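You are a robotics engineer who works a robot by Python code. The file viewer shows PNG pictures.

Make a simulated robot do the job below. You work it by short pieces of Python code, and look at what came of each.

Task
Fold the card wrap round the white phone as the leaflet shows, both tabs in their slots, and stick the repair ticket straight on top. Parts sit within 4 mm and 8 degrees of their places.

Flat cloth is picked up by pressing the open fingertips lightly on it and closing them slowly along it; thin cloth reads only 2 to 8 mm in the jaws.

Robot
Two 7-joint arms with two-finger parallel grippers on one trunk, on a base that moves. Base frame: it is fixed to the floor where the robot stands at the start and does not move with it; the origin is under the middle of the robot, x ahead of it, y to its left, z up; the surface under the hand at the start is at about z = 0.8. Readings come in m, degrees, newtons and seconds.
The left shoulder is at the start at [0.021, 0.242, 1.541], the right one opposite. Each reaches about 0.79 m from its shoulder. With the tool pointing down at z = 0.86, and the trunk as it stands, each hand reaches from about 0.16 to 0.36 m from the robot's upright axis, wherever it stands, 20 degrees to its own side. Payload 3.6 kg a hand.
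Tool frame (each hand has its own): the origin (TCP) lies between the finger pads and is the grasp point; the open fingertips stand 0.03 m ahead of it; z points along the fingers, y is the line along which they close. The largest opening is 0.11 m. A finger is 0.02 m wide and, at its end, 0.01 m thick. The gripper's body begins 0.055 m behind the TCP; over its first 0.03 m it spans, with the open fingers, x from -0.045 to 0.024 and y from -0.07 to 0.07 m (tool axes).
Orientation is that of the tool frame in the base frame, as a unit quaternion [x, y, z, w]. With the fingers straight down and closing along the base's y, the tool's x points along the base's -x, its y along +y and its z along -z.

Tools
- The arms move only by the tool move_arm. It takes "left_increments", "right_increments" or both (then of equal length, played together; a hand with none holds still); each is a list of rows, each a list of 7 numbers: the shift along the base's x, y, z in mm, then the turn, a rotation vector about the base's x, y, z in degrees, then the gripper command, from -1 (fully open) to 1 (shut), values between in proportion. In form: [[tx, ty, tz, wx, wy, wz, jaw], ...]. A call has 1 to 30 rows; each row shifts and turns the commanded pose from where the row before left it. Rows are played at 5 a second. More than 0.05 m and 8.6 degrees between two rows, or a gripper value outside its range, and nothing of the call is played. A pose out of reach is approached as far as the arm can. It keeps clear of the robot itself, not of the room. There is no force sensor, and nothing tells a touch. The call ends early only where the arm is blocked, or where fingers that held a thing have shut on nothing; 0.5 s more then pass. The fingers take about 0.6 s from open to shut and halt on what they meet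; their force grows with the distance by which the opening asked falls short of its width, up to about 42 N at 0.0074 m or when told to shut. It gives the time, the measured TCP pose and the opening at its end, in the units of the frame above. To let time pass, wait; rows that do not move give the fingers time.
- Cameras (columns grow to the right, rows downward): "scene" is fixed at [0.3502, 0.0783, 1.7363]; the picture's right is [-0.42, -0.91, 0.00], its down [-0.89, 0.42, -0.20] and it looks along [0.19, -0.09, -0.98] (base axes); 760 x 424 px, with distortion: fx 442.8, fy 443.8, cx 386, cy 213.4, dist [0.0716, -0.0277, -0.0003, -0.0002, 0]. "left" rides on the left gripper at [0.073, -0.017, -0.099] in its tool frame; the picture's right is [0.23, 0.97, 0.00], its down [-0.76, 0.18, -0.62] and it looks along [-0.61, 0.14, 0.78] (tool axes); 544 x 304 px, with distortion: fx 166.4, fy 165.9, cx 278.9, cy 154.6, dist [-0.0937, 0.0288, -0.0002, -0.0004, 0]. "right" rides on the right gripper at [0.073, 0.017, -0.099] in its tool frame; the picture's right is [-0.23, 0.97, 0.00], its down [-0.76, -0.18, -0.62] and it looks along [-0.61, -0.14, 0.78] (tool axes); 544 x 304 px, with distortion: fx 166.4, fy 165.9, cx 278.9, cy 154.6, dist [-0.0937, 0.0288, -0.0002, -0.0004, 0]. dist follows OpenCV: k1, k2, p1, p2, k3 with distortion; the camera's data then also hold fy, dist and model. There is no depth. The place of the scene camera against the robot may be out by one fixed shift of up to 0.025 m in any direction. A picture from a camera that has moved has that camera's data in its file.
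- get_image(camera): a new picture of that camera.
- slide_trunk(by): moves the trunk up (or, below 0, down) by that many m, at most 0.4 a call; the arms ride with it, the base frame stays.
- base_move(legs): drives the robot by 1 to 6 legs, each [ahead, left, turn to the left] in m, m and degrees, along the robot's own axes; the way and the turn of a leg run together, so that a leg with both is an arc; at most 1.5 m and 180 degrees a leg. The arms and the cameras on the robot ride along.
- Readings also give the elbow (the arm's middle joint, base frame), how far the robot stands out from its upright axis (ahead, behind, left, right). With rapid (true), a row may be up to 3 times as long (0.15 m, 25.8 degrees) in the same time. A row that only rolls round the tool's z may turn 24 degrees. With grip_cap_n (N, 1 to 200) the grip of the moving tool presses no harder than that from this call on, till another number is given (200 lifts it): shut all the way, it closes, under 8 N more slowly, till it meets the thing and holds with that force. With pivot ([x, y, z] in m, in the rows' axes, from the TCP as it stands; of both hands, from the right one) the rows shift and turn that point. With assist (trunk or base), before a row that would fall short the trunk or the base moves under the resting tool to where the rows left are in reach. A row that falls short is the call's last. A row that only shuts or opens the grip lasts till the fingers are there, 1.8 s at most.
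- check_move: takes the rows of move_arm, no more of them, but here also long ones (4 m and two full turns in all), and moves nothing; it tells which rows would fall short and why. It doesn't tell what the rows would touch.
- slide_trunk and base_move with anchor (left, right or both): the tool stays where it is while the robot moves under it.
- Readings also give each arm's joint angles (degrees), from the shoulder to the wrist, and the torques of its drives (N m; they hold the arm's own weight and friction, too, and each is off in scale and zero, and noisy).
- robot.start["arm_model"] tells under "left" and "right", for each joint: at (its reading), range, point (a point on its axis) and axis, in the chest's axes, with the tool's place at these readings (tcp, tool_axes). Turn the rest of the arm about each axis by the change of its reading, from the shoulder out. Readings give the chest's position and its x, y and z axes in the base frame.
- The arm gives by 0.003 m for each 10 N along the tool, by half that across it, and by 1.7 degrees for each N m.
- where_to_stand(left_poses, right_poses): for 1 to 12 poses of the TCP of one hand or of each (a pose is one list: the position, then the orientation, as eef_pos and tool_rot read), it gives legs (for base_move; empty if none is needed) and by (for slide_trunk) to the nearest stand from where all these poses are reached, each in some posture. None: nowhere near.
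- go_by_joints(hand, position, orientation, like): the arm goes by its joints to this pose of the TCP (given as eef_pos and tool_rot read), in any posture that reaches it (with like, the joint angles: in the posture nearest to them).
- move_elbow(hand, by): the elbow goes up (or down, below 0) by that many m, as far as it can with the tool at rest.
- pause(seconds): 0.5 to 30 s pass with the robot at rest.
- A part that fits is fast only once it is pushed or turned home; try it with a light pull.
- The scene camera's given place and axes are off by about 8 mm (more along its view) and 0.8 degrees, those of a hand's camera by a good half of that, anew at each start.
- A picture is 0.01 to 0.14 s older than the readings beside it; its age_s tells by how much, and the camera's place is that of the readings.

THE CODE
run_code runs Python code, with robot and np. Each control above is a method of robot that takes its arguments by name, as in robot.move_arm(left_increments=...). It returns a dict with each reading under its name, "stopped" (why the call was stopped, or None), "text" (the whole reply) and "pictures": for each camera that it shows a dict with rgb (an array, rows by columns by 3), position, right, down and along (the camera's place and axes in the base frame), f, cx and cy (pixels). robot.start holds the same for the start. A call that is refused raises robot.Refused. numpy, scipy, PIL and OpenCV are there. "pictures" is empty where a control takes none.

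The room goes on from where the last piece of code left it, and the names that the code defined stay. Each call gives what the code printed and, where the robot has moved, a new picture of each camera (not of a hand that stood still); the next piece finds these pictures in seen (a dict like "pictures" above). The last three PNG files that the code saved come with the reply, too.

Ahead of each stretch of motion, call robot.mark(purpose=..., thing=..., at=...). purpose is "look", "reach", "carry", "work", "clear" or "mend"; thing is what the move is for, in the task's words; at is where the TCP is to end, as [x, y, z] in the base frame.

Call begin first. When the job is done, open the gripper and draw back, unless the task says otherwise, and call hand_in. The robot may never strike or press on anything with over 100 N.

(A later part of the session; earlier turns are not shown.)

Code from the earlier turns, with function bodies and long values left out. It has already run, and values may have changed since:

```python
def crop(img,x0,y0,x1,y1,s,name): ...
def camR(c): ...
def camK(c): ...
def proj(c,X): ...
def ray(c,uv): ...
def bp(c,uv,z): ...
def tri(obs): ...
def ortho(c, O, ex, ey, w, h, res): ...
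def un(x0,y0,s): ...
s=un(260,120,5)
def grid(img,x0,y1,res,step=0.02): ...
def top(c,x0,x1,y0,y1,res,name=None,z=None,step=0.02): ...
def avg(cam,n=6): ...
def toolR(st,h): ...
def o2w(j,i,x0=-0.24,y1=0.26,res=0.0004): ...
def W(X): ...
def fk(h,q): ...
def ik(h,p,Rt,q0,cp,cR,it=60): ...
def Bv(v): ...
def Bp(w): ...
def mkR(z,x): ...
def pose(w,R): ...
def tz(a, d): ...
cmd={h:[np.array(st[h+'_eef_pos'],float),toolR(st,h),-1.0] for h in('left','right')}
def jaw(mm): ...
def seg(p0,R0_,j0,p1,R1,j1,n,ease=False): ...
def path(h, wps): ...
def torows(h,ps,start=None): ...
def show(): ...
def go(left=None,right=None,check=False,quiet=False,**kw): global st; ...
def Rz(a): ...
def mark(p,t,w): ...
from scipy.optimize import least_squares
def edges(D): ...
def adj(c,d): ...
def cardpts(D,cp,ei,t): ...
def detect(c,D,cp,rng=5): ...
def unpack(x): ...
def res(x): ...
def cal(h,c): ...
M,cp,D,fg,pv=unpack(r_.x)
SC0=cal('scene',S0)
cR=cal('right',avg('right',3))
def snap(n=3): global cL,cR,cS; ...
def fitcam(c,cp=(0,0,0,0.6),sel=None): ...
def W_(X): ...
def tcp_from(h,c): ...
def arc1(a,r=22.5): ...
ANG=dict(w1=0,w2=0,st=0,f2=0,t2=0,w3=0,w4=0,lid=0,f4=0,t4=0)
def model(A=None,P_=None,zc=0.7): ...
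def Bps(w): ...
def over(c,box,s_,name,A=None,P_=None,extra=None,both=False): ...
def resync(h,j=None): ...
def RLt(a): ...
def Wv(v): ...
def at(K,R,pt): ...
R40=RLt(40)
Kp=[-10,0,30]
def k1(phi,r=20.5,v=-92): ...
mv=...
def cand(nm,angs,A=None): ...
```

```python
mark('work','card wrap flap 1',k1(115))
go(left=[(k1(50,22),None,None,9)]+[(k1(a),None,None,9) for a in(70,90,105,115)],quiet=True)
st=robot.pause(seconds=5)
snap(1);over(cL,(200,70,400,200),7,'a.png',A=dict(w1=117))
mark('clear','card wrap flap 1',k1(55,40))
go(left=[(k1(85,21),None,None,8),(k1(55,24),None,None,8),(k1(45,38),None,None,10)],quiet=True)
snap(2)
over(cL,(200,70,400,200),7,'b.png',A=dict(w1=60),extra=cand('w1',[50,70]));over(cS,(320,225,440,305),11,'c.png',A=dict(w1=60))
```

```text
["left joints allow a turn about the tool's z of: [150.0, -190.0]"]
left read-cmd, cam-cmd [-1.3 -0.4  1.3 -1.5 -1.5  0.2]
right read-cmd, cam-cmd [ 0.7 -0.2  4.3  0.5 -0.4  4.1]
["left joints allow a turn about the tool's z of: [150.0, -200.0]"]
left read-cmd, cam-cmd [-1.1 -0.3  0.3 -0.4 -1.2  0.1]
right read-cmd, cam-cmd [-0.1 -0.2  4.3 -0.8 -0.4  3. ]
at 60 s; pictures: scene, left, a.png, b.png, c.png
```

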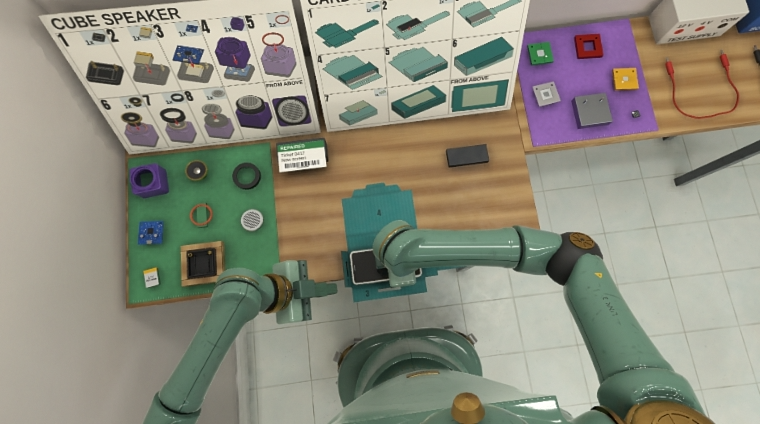

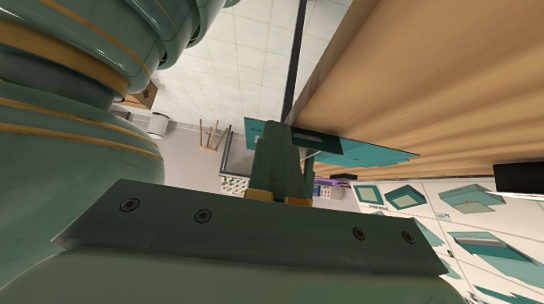

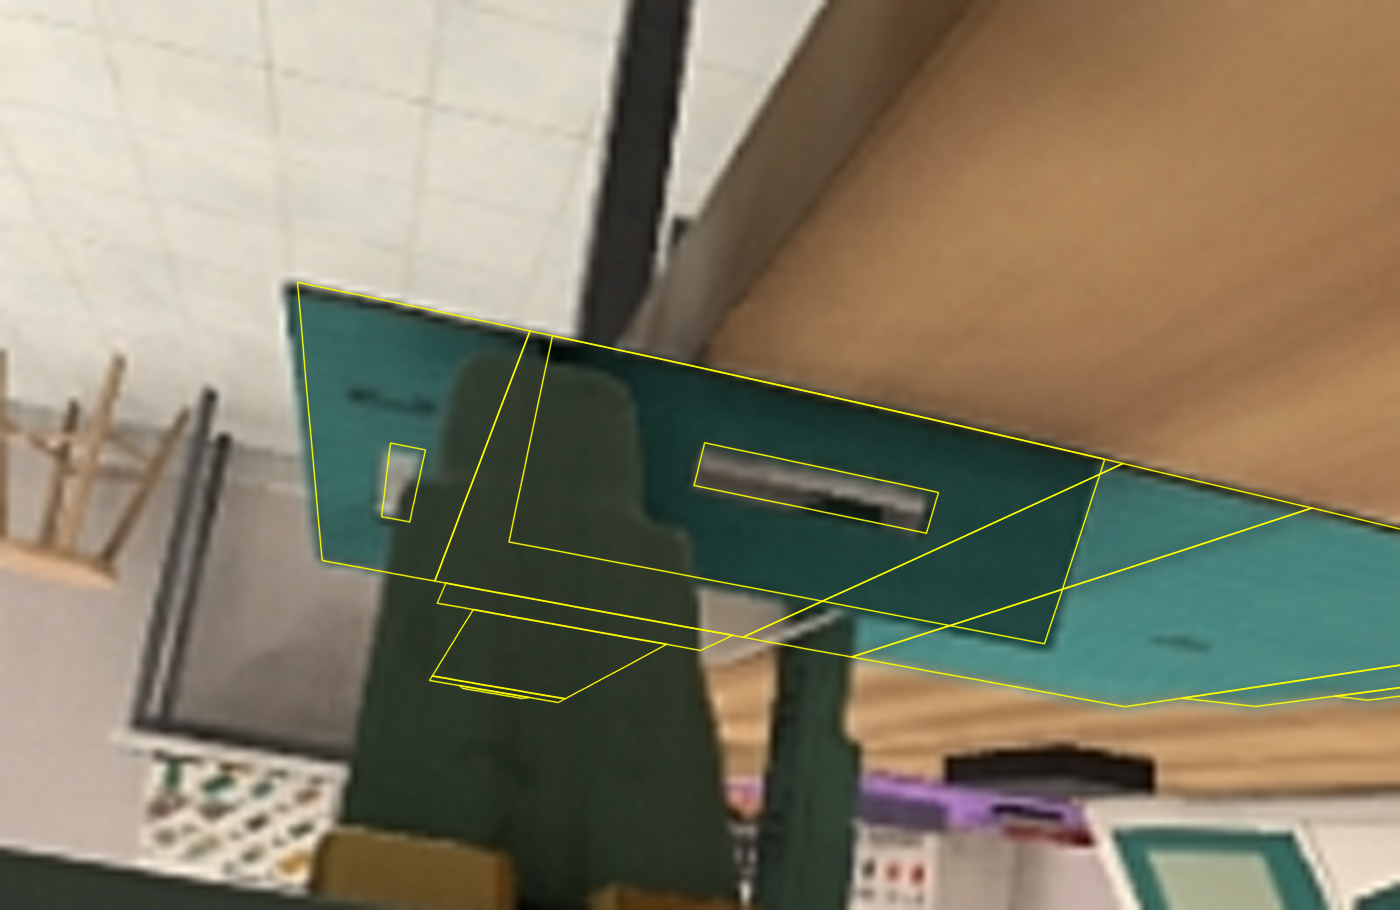

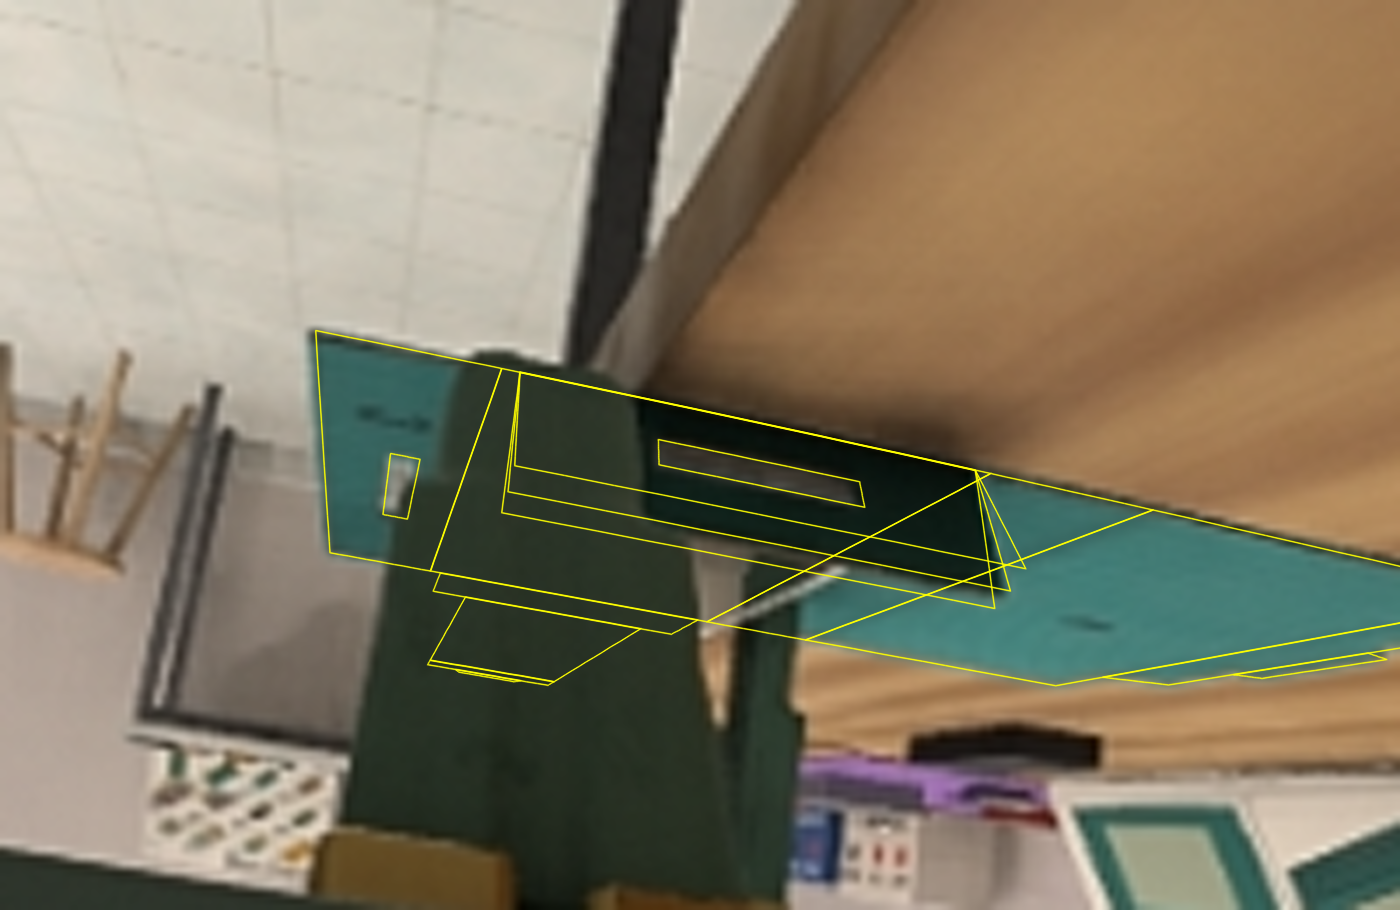

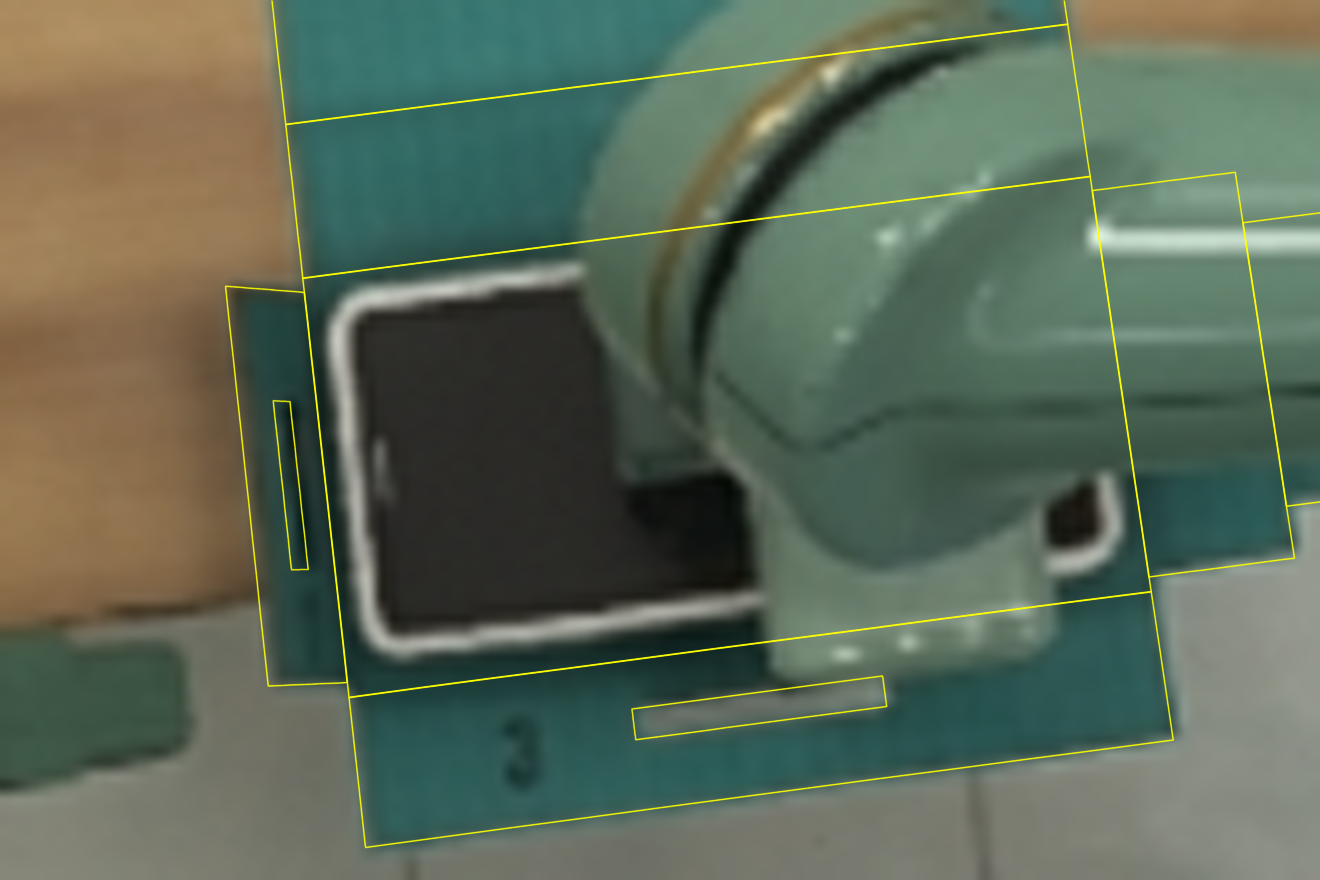

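```python
ANG['w1']=61
def RRt(a): a=np.radians(a);return mkR([-np.sin(a),0,-np.cos(a)],[np.cos(a),0,-np.sin(a)])
Lp=[10,0,30]
R37=RRt(37)
mark('clear','white phone',[30,-55,70])
go(right=[([24.3,-54.7,31.2],None,None,3),(None,None,84,3)],quiet=True)
mark('reach','card wrap strap 2',at([274,-28,10],R40,Lp))
mv=dict(right=[([30,-55,62],RRt(3),None,16),([90,-60,75],RRt(12),None,30),(at([312,-88,36],R37,Kp),R37,0,32)],
        left=[(at([-135,-85,45],R40,Lp),None,None,9),(at([225,-35,42],R40,Lp),None,None,33),(at([273,-28,10],R40,Lp),None,None,20)])
go(**mv,check=True)
```

```text
["right joints allow a turn about the tool's z of: [130.0, -210.0]"]
19 every row is in reach
at 61 s; pictures: scene, right
```

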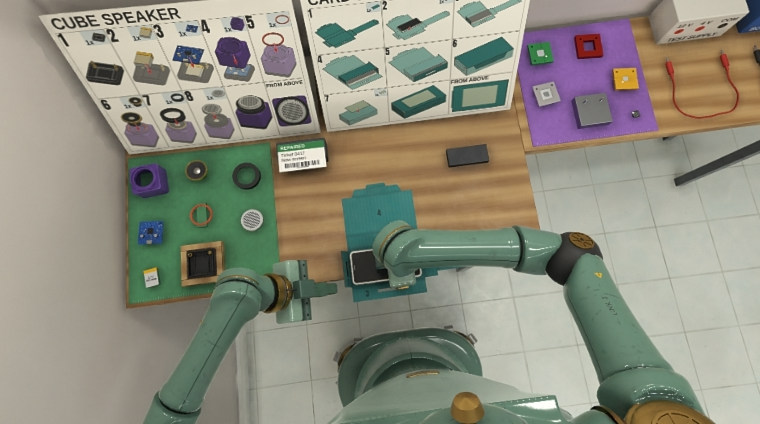

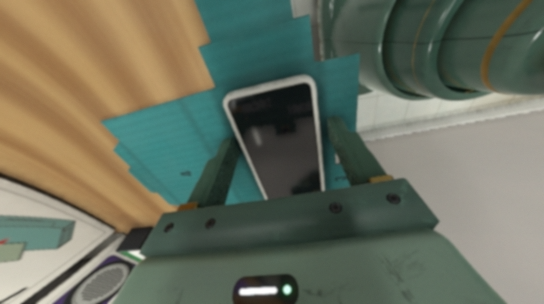

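```python
go(**mv);snap(2)
over(cL,(200,70,400,200),7,'a.png');over(cR,(180,70,380,200),7,'b.png');over(cS,(330,190,560,320),6,'c.png')
```

```text
["left joints allow a turn about the tool's z of: [170.0, 0.0]", "right joints allow a turn about the tool's z of: [230.0, -120.0]"]
left at [262.8 -28.3  39.2] cmd [261.4 -28.   39.4] rot err [-0.2 -0.  -0.2] grip 0.0 q [39.5, -14.3, -55.8, 74.2, 62.5, -80.9, -8.9] tq [10.15, -7.5, 2.52, 6.54, 0.16, 0.78, 0.01] elbow [-102. -177.  148.]
right at [338.2 -87.9  54.7] cmd [338.  -88.   53.9] rot err [ 0.2 -0.1  0.3] grip 0.0001 q [12.2, 78.4, -33.3, 116.5, 120.3, -63.2, -57.3] tq [6.54, 10.76, 6.3, 3.6, 0.5, 0.3, -0.01] elbow [ 580. -324.  316.]
t 65.1 chest [0.1218, 0.1039, 1.1951] out [0.45, 0.301, 0.306, 0.615]
left read-cmd, cam-cmd [ 1.4 -0.3 -0.2  1.6 -0.8  0.7]
right read-cmd, cam-cmd [ 0.2  0.1  0.8  0.4 -1.   1.2]
at 65 s; pictures: scene, right, left, a.png, b.png, c.png
```

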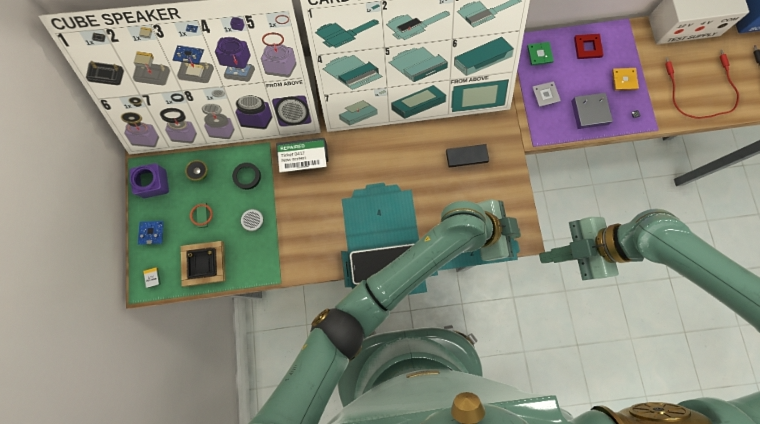

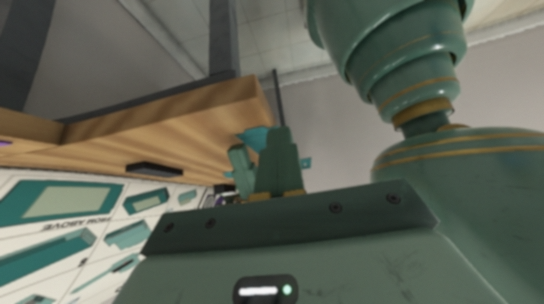

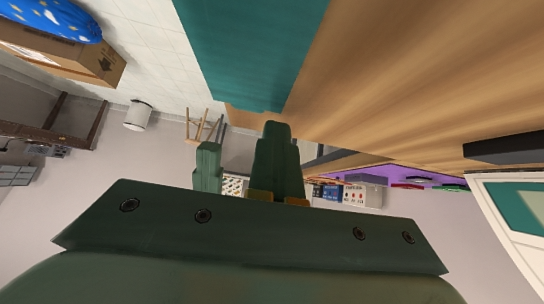

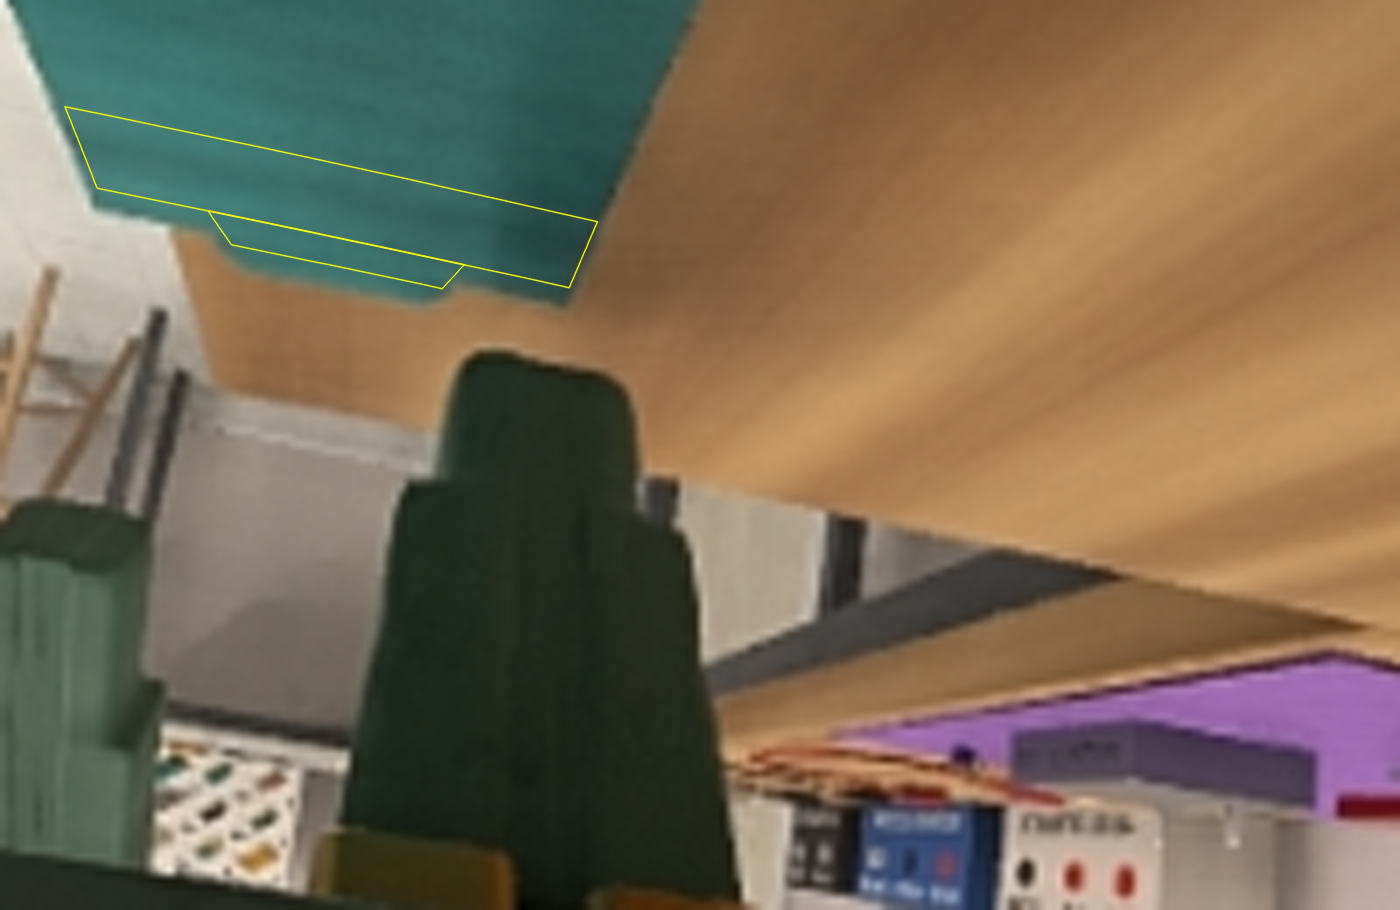

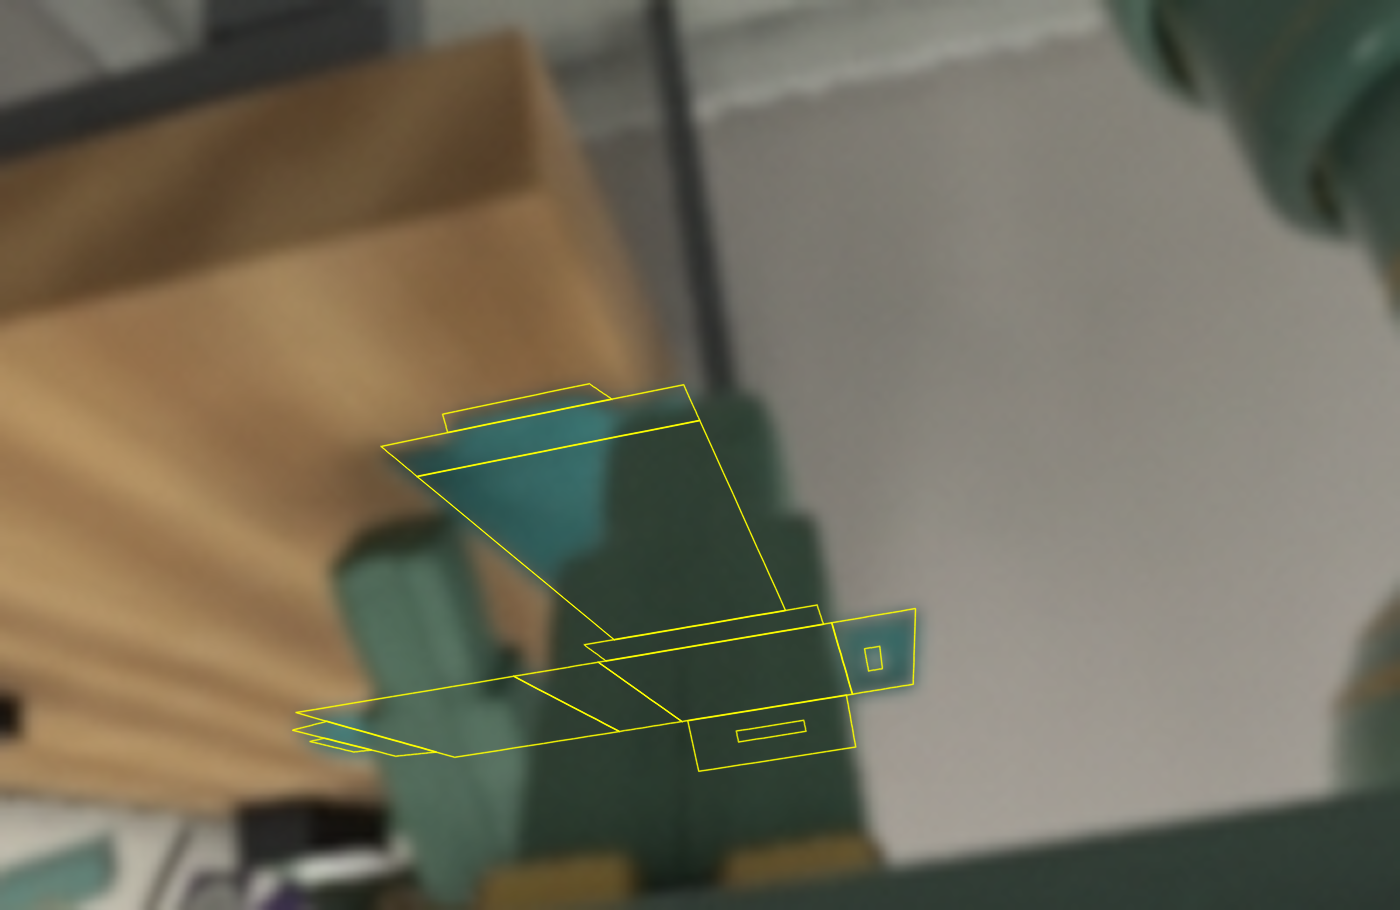

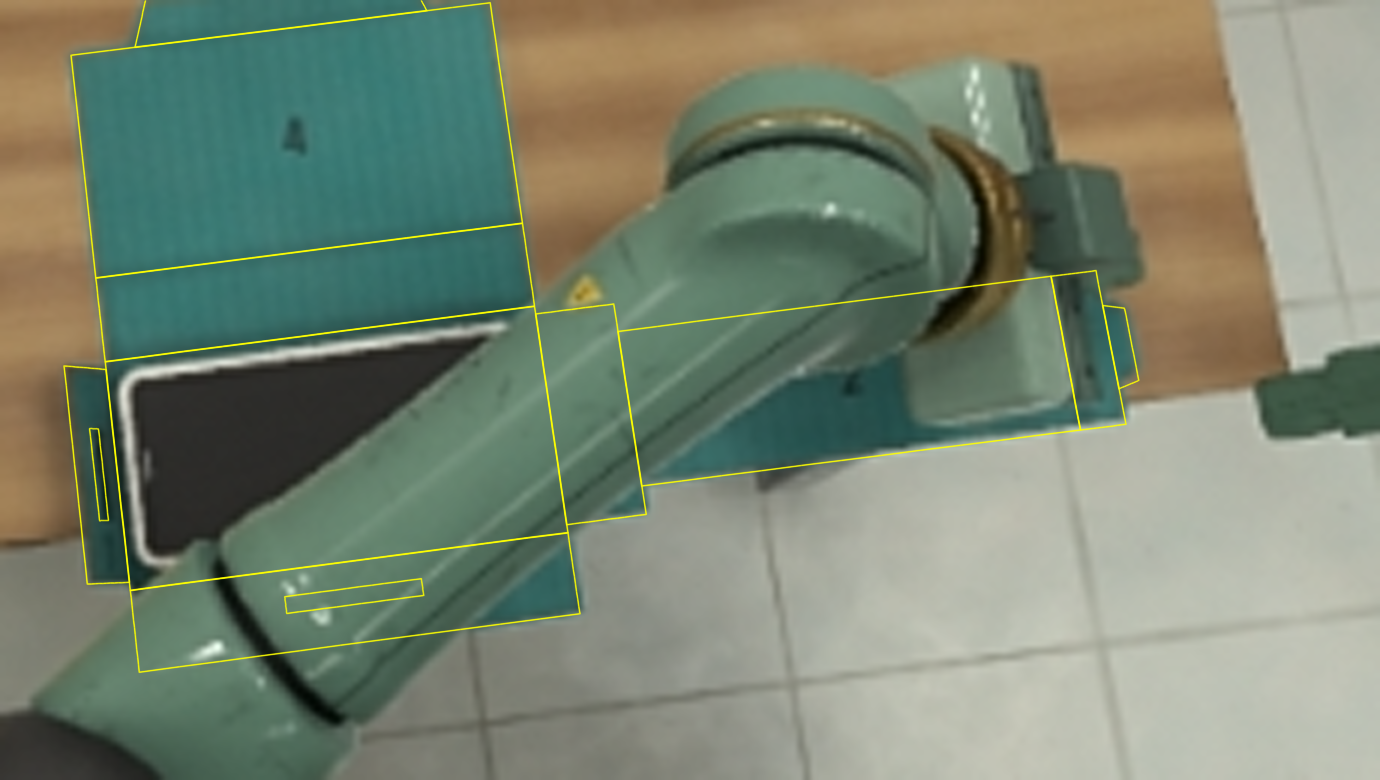

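```python
def fing(h,p=None,op=None):
    R=cmd[h][1];p=W(cmd[h][0]) if p is None else p;o=(st[h+'_grip_width']*1000 if op is None else op)/2;out={}
    T=lambda P_:np.array([p+Wv(R@np.array(q,float)) for q in P_])
    for s_ in(1,-1):
        out[h+'t%d'%s_]=T([[10,s_*o,30],[10,s_*(o+10),30],[-10,s_*(o+10),30],[-10,s_*o,30]])
        out[h+'o%d'%s_]=T([[10,s_*(o+10),0],[10,s_*(o+10),30],[-10,s_*(o+10),30],[-10,s_*(o+10),0]])
    return out
print(W(bp(SC0,s(1424,662),0.8)[0]))
TB={'tb':np.array([[200,-73.7,0],[339,-73.7,0],[339,100,0],[339,-73.7,0]])}
over(cL,(185,85,325,185),10,'a.png',extra={**TB,**fing('right'),**fing('left',tcp_from('left',cL))});over(cR,(180,85,320,185),10,'b.png',extra={**TB,**fing('left'),**fing('right',tcp_from('right',cR))})
```

```text
[339.4219 -72.6299   0.    ]
at 65 s; pictures: a.png, b.png
```

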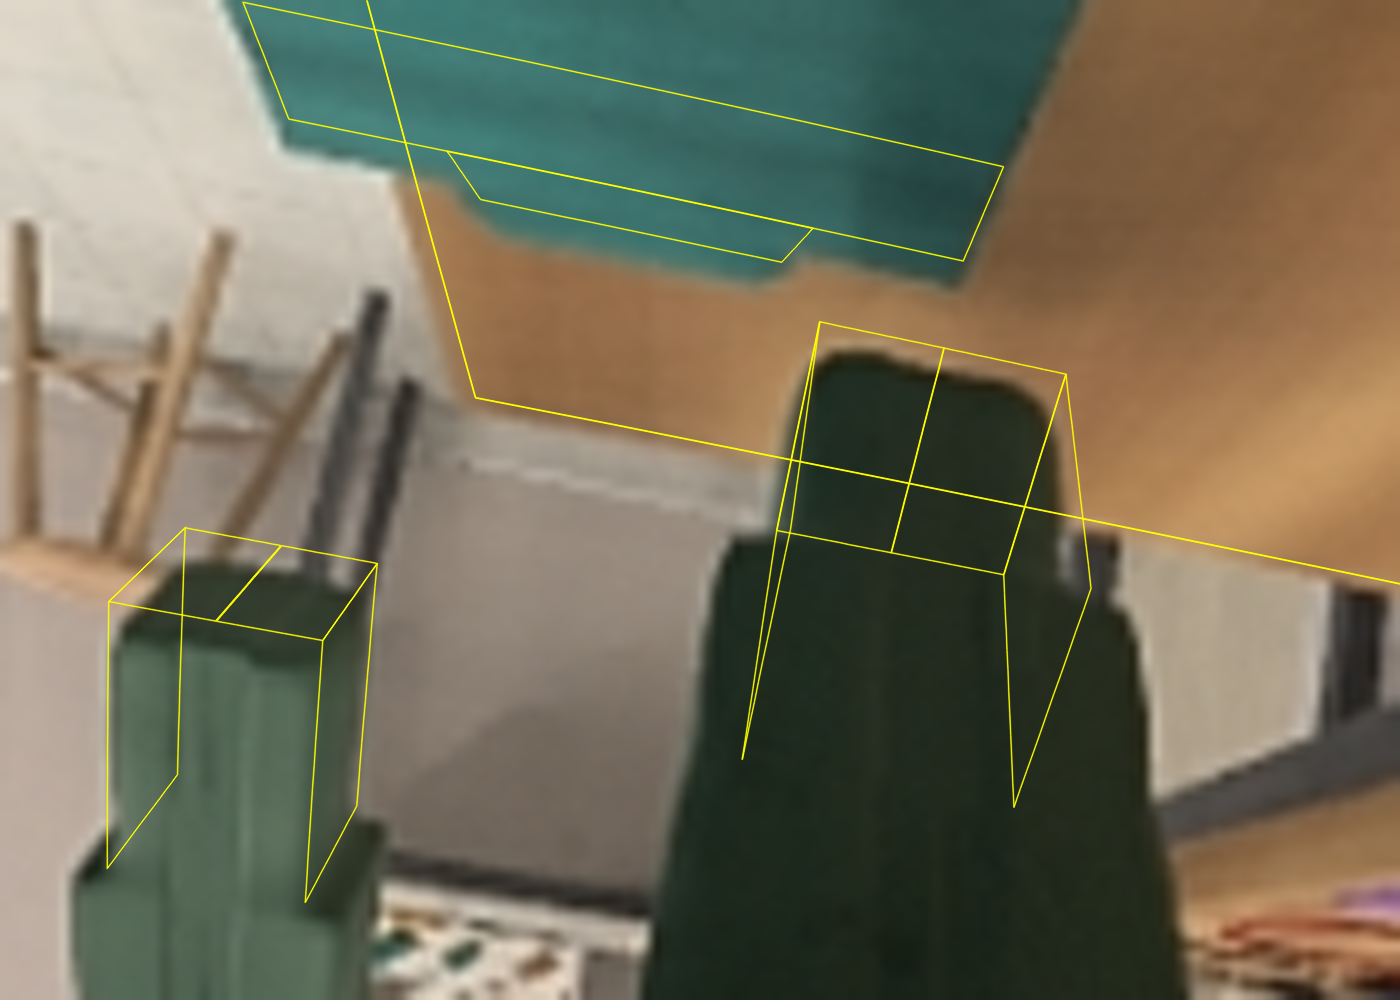

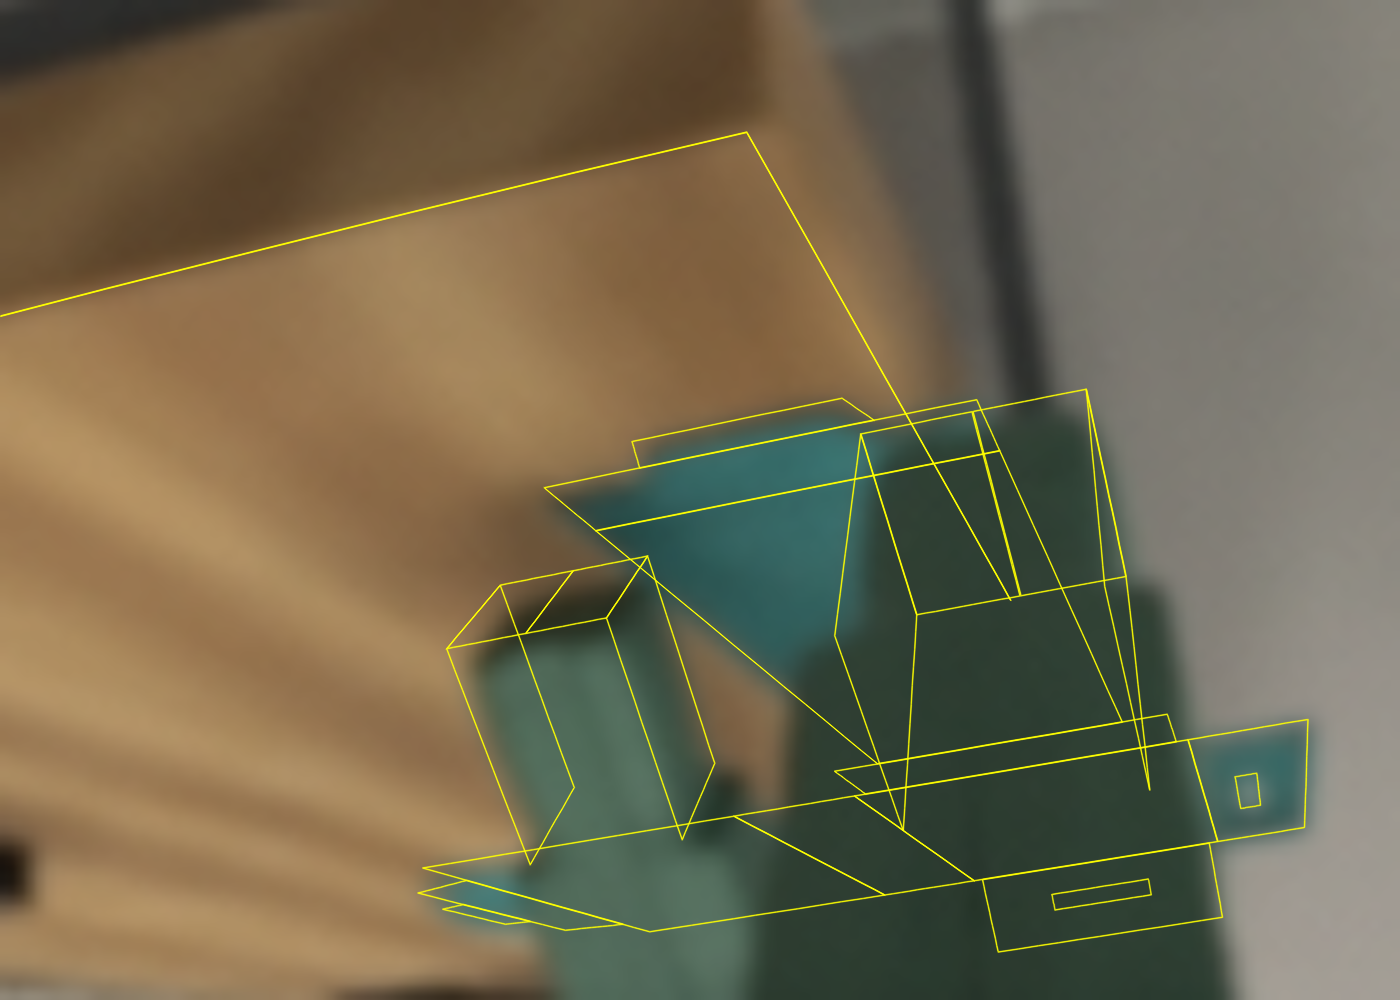

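```python
mark('work','card wrap strap 2',at([272,-46,1],R40,Lp))
go(left=[(at([271,-29,3],R40,Lp),None,None,4),(at([271,-29,-0.6],R40,Lp),None,None,2),(at([272.2,-46.5,-0.6],R40,Lp),None,None,4),(at([272.2,-46.5,-2],R40,Lp),None,None,4)])
snap(2);POS=[0,-55,-3.6]
over(cL,(185,85,325,185),10,'a.png',extra=TB);over(cS,(330,180,560,320),6,'c.png');top(cS,0.2,0.35,-0.13,0.0,0.00015,'b.png',z=0.801,step=0.01);
```

```text
["left joints allow a turn about the tool's z of: [180.0, 0.0]"]
left at [261.3 -45.4  30.8] cmd [260.6 -46.5  27.4] rot err [ 0.  -0.4 -0.1] grip 0.0 q [36.7, -13.1, -57.4, 77.1, 60.2, -79.8, -7.9] tq [7.06, -5.94, 0.87, 4.76, 0.23, 0.11, 0.04] elbow [-110. -191.  138.]
right at [338.3 -87.9  54.6] cmd [338.  -88.   53.9] rot err [ 0.2 -0.1  0.3] grip 0.0001 q [12.2, 78.4, -33.3, 116.5, 120.3, -63.3, -57.3] tq [6.51, 10.52, 6.32, 3.49, 0.52, 0.3, -0.01] elbow [ 580. -324.  316.]
t 67.3 chest [0.1218, 0.104, 1.1951] out [0.432, 0.301, 0.306, 0.615]
left read-cmd, cam-cmd [ 0.7  1.1  3.4  1.1 -0.4  2.3]
right read-cmd, cam-cmd [ 0.3  0.1  0.7  0.4 -1.1  1.1]
at 67 s; pictures: scene, left, a.png, c.png, b.png
```

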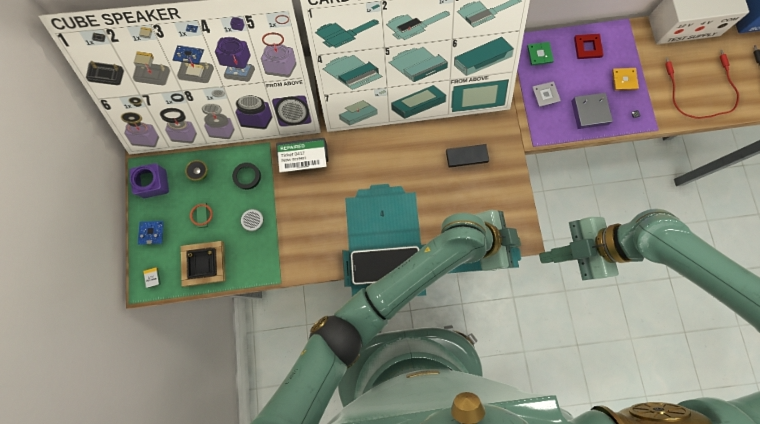

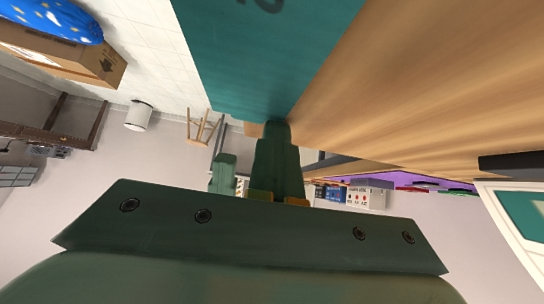

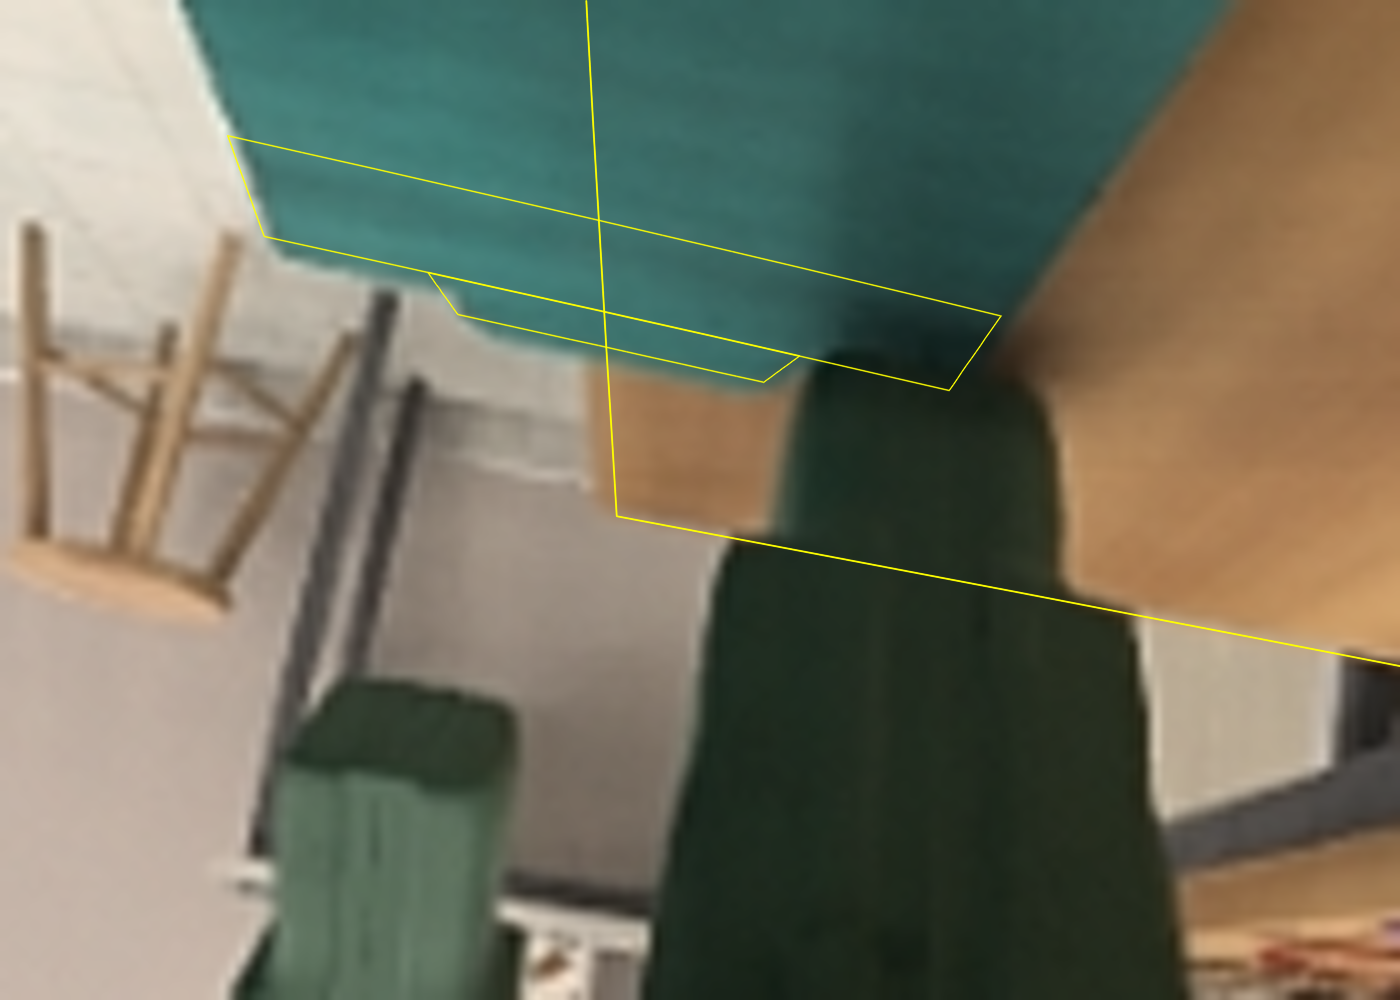

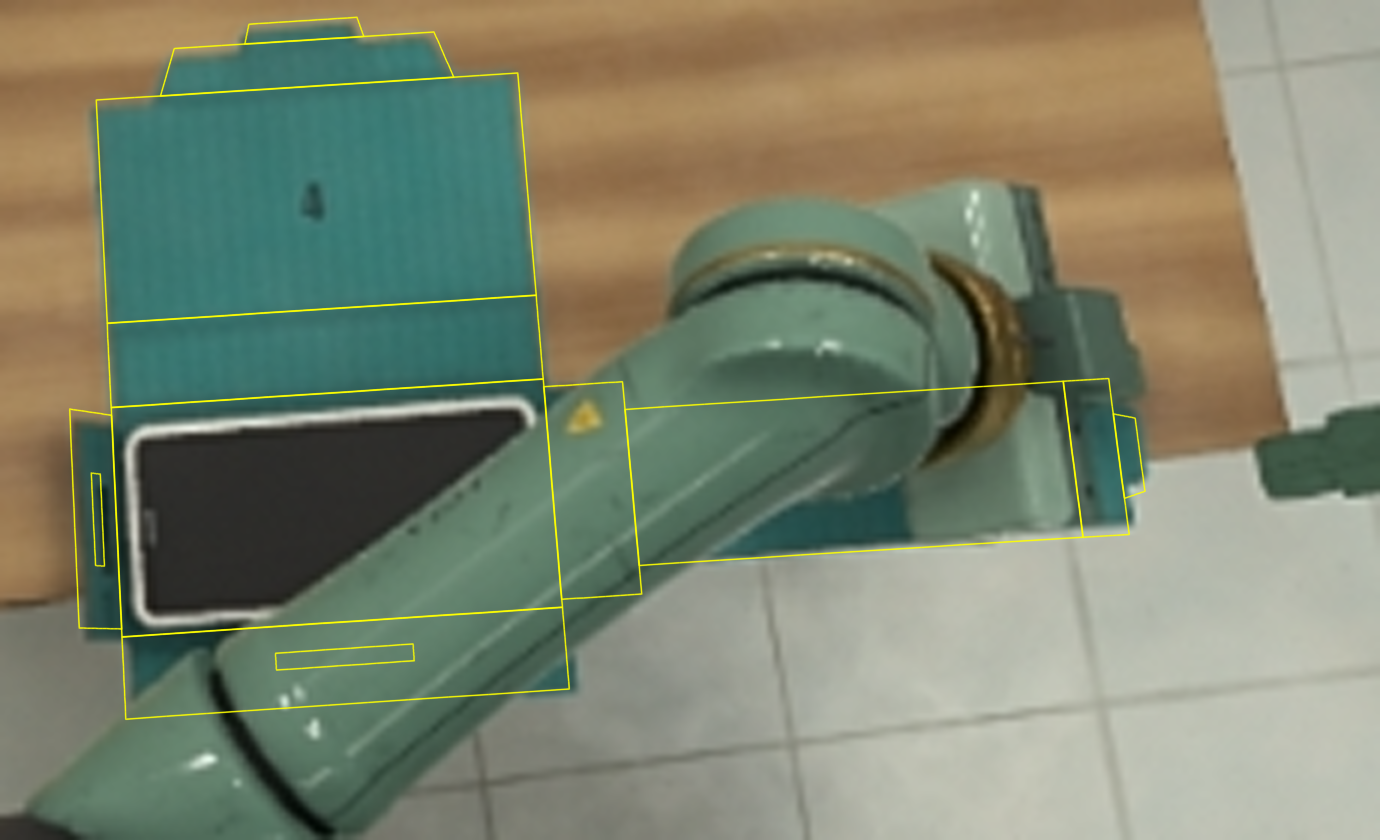

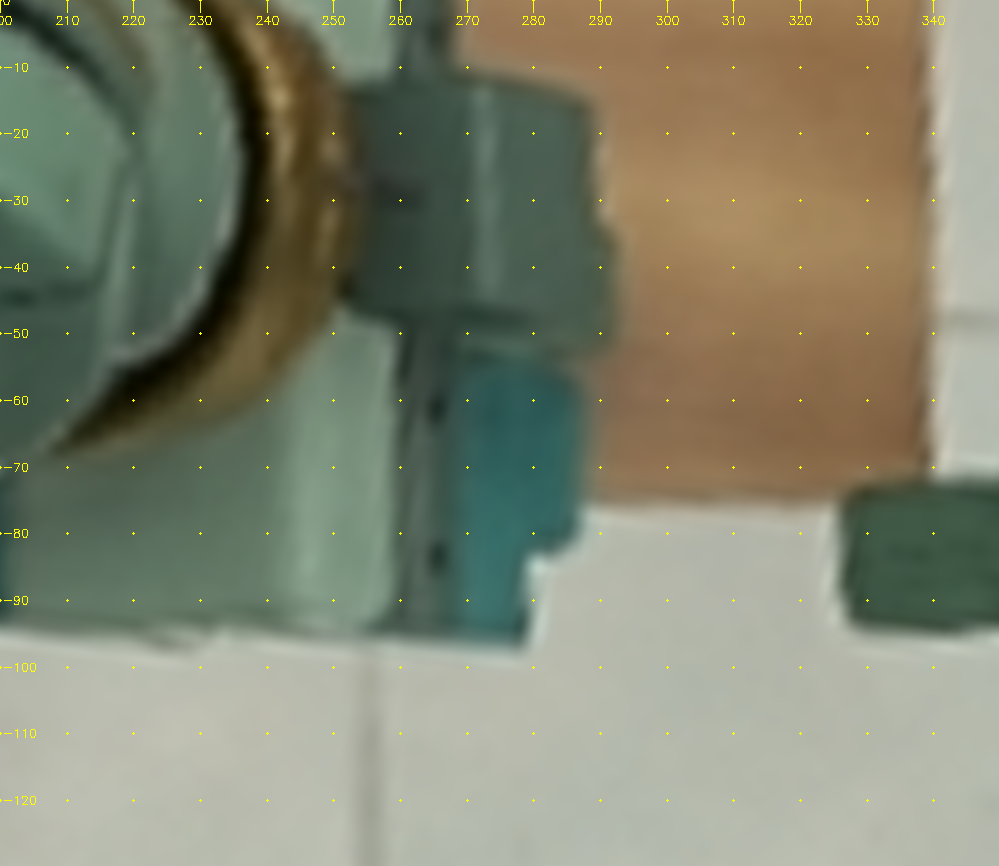

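```python
def fitpos(c,sel,P0=None,zz=0.9):
    cp=np.array([*(P0 or POS),zz],float)
    for rng in(4,2):
        o=detect(c,D,cp,rng);o=o[sel(W_(cardpts(D,np.zeros(4),o[:,0].astype(int),o[:,1])))]
        r_=least_squares(lambda x:((proj(c,cardpts(D,np.r_[x,zz],o[:,0].astype(int),o[:,1]))-o[:,2:4])*o[:,4:6]).sum(1),cp[:3],loss='soft_l1',f_scale=.3);cp[:3]=r_.x
    print('pos',cp,len(o),np.std(r_.fun));return list(cp[:3])
R37y=Rz(-3.3)@R37
mark('reach','card wrap tab 2',at([296,-88,-3],R37y,Kp))
go(left=[(at([272.2,-50.5,-1.5],R40,Lp),None,None,2),(at([272,-50.5,3],R40,Lp),None,None,3),(at([271.5,-46.5,3],R40,Lp),None,None,4),(at([271.5,-46.5,-2],R40,Lp),None,None,2.5)],
   right=[(at([298,-89,-2],R37y,Kp),R37y,None,6)])
snap(2);POS=fitpos(cS,lambda p:p[:,0]>-80)
over(cL,(185,75,325,175),10,'a.png',extra={**TB,**fing('right')});over(cR,(190,85,330,185),10,'c.png',extra=TB);top(cS,0.2,0.35,-0.13,0.0,0.00015,'b.png',z=0.801,step=0.01);
```

```text
["left joints allow a turn about the tool's z of: [180.0, 0.0]", "right joints allow a turn about the tool's z of: [230.0, -120.0]"]
left at [260.8 -45.6  30.8] cmd [259.9 -46.5  27.4] rot err [-0.  -0.4 -0.1] grip 0.0 q [36.7, -13.0, -57.5, 77.2, 60.4, -79.9, -7.8] tq [7.6, -5.71, 1.23, 4.86, 0.07, 0.05, 0.03] elbow [-110. -191.  138.]
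right at [324.5 -91.2  16.1] cmd [324.  -90.5  15.9] rot err [0.  0.1 0.4] grip 0.0001 q [10.5, 72.9, -35.7, 114.2, 112.5, -59.2, -55.4] tq [7.0, 9.57, 6.07, 4.06, 0.46, 0.3, 0.01] elbow [ 570. -326.  284.]
t 69.4 chest [0.1218, 0.1039, 1.1952] out [0.431, 0.301, 0.306, 0.609]
left read-cmd, cam-cmd [ 0.9  0.9  3.4  1.4 -0.7  2.1]
right read-cmd, cam-cmd [ 0.5 -0.7  0.2  0.9  0.7  0.6]
pos [  1.1876 -58.4195  -3.0339   0.9   ] 83 0.09067997886728414
at 69 s; pictures: scene, right, a.png, c.png, b.png
```

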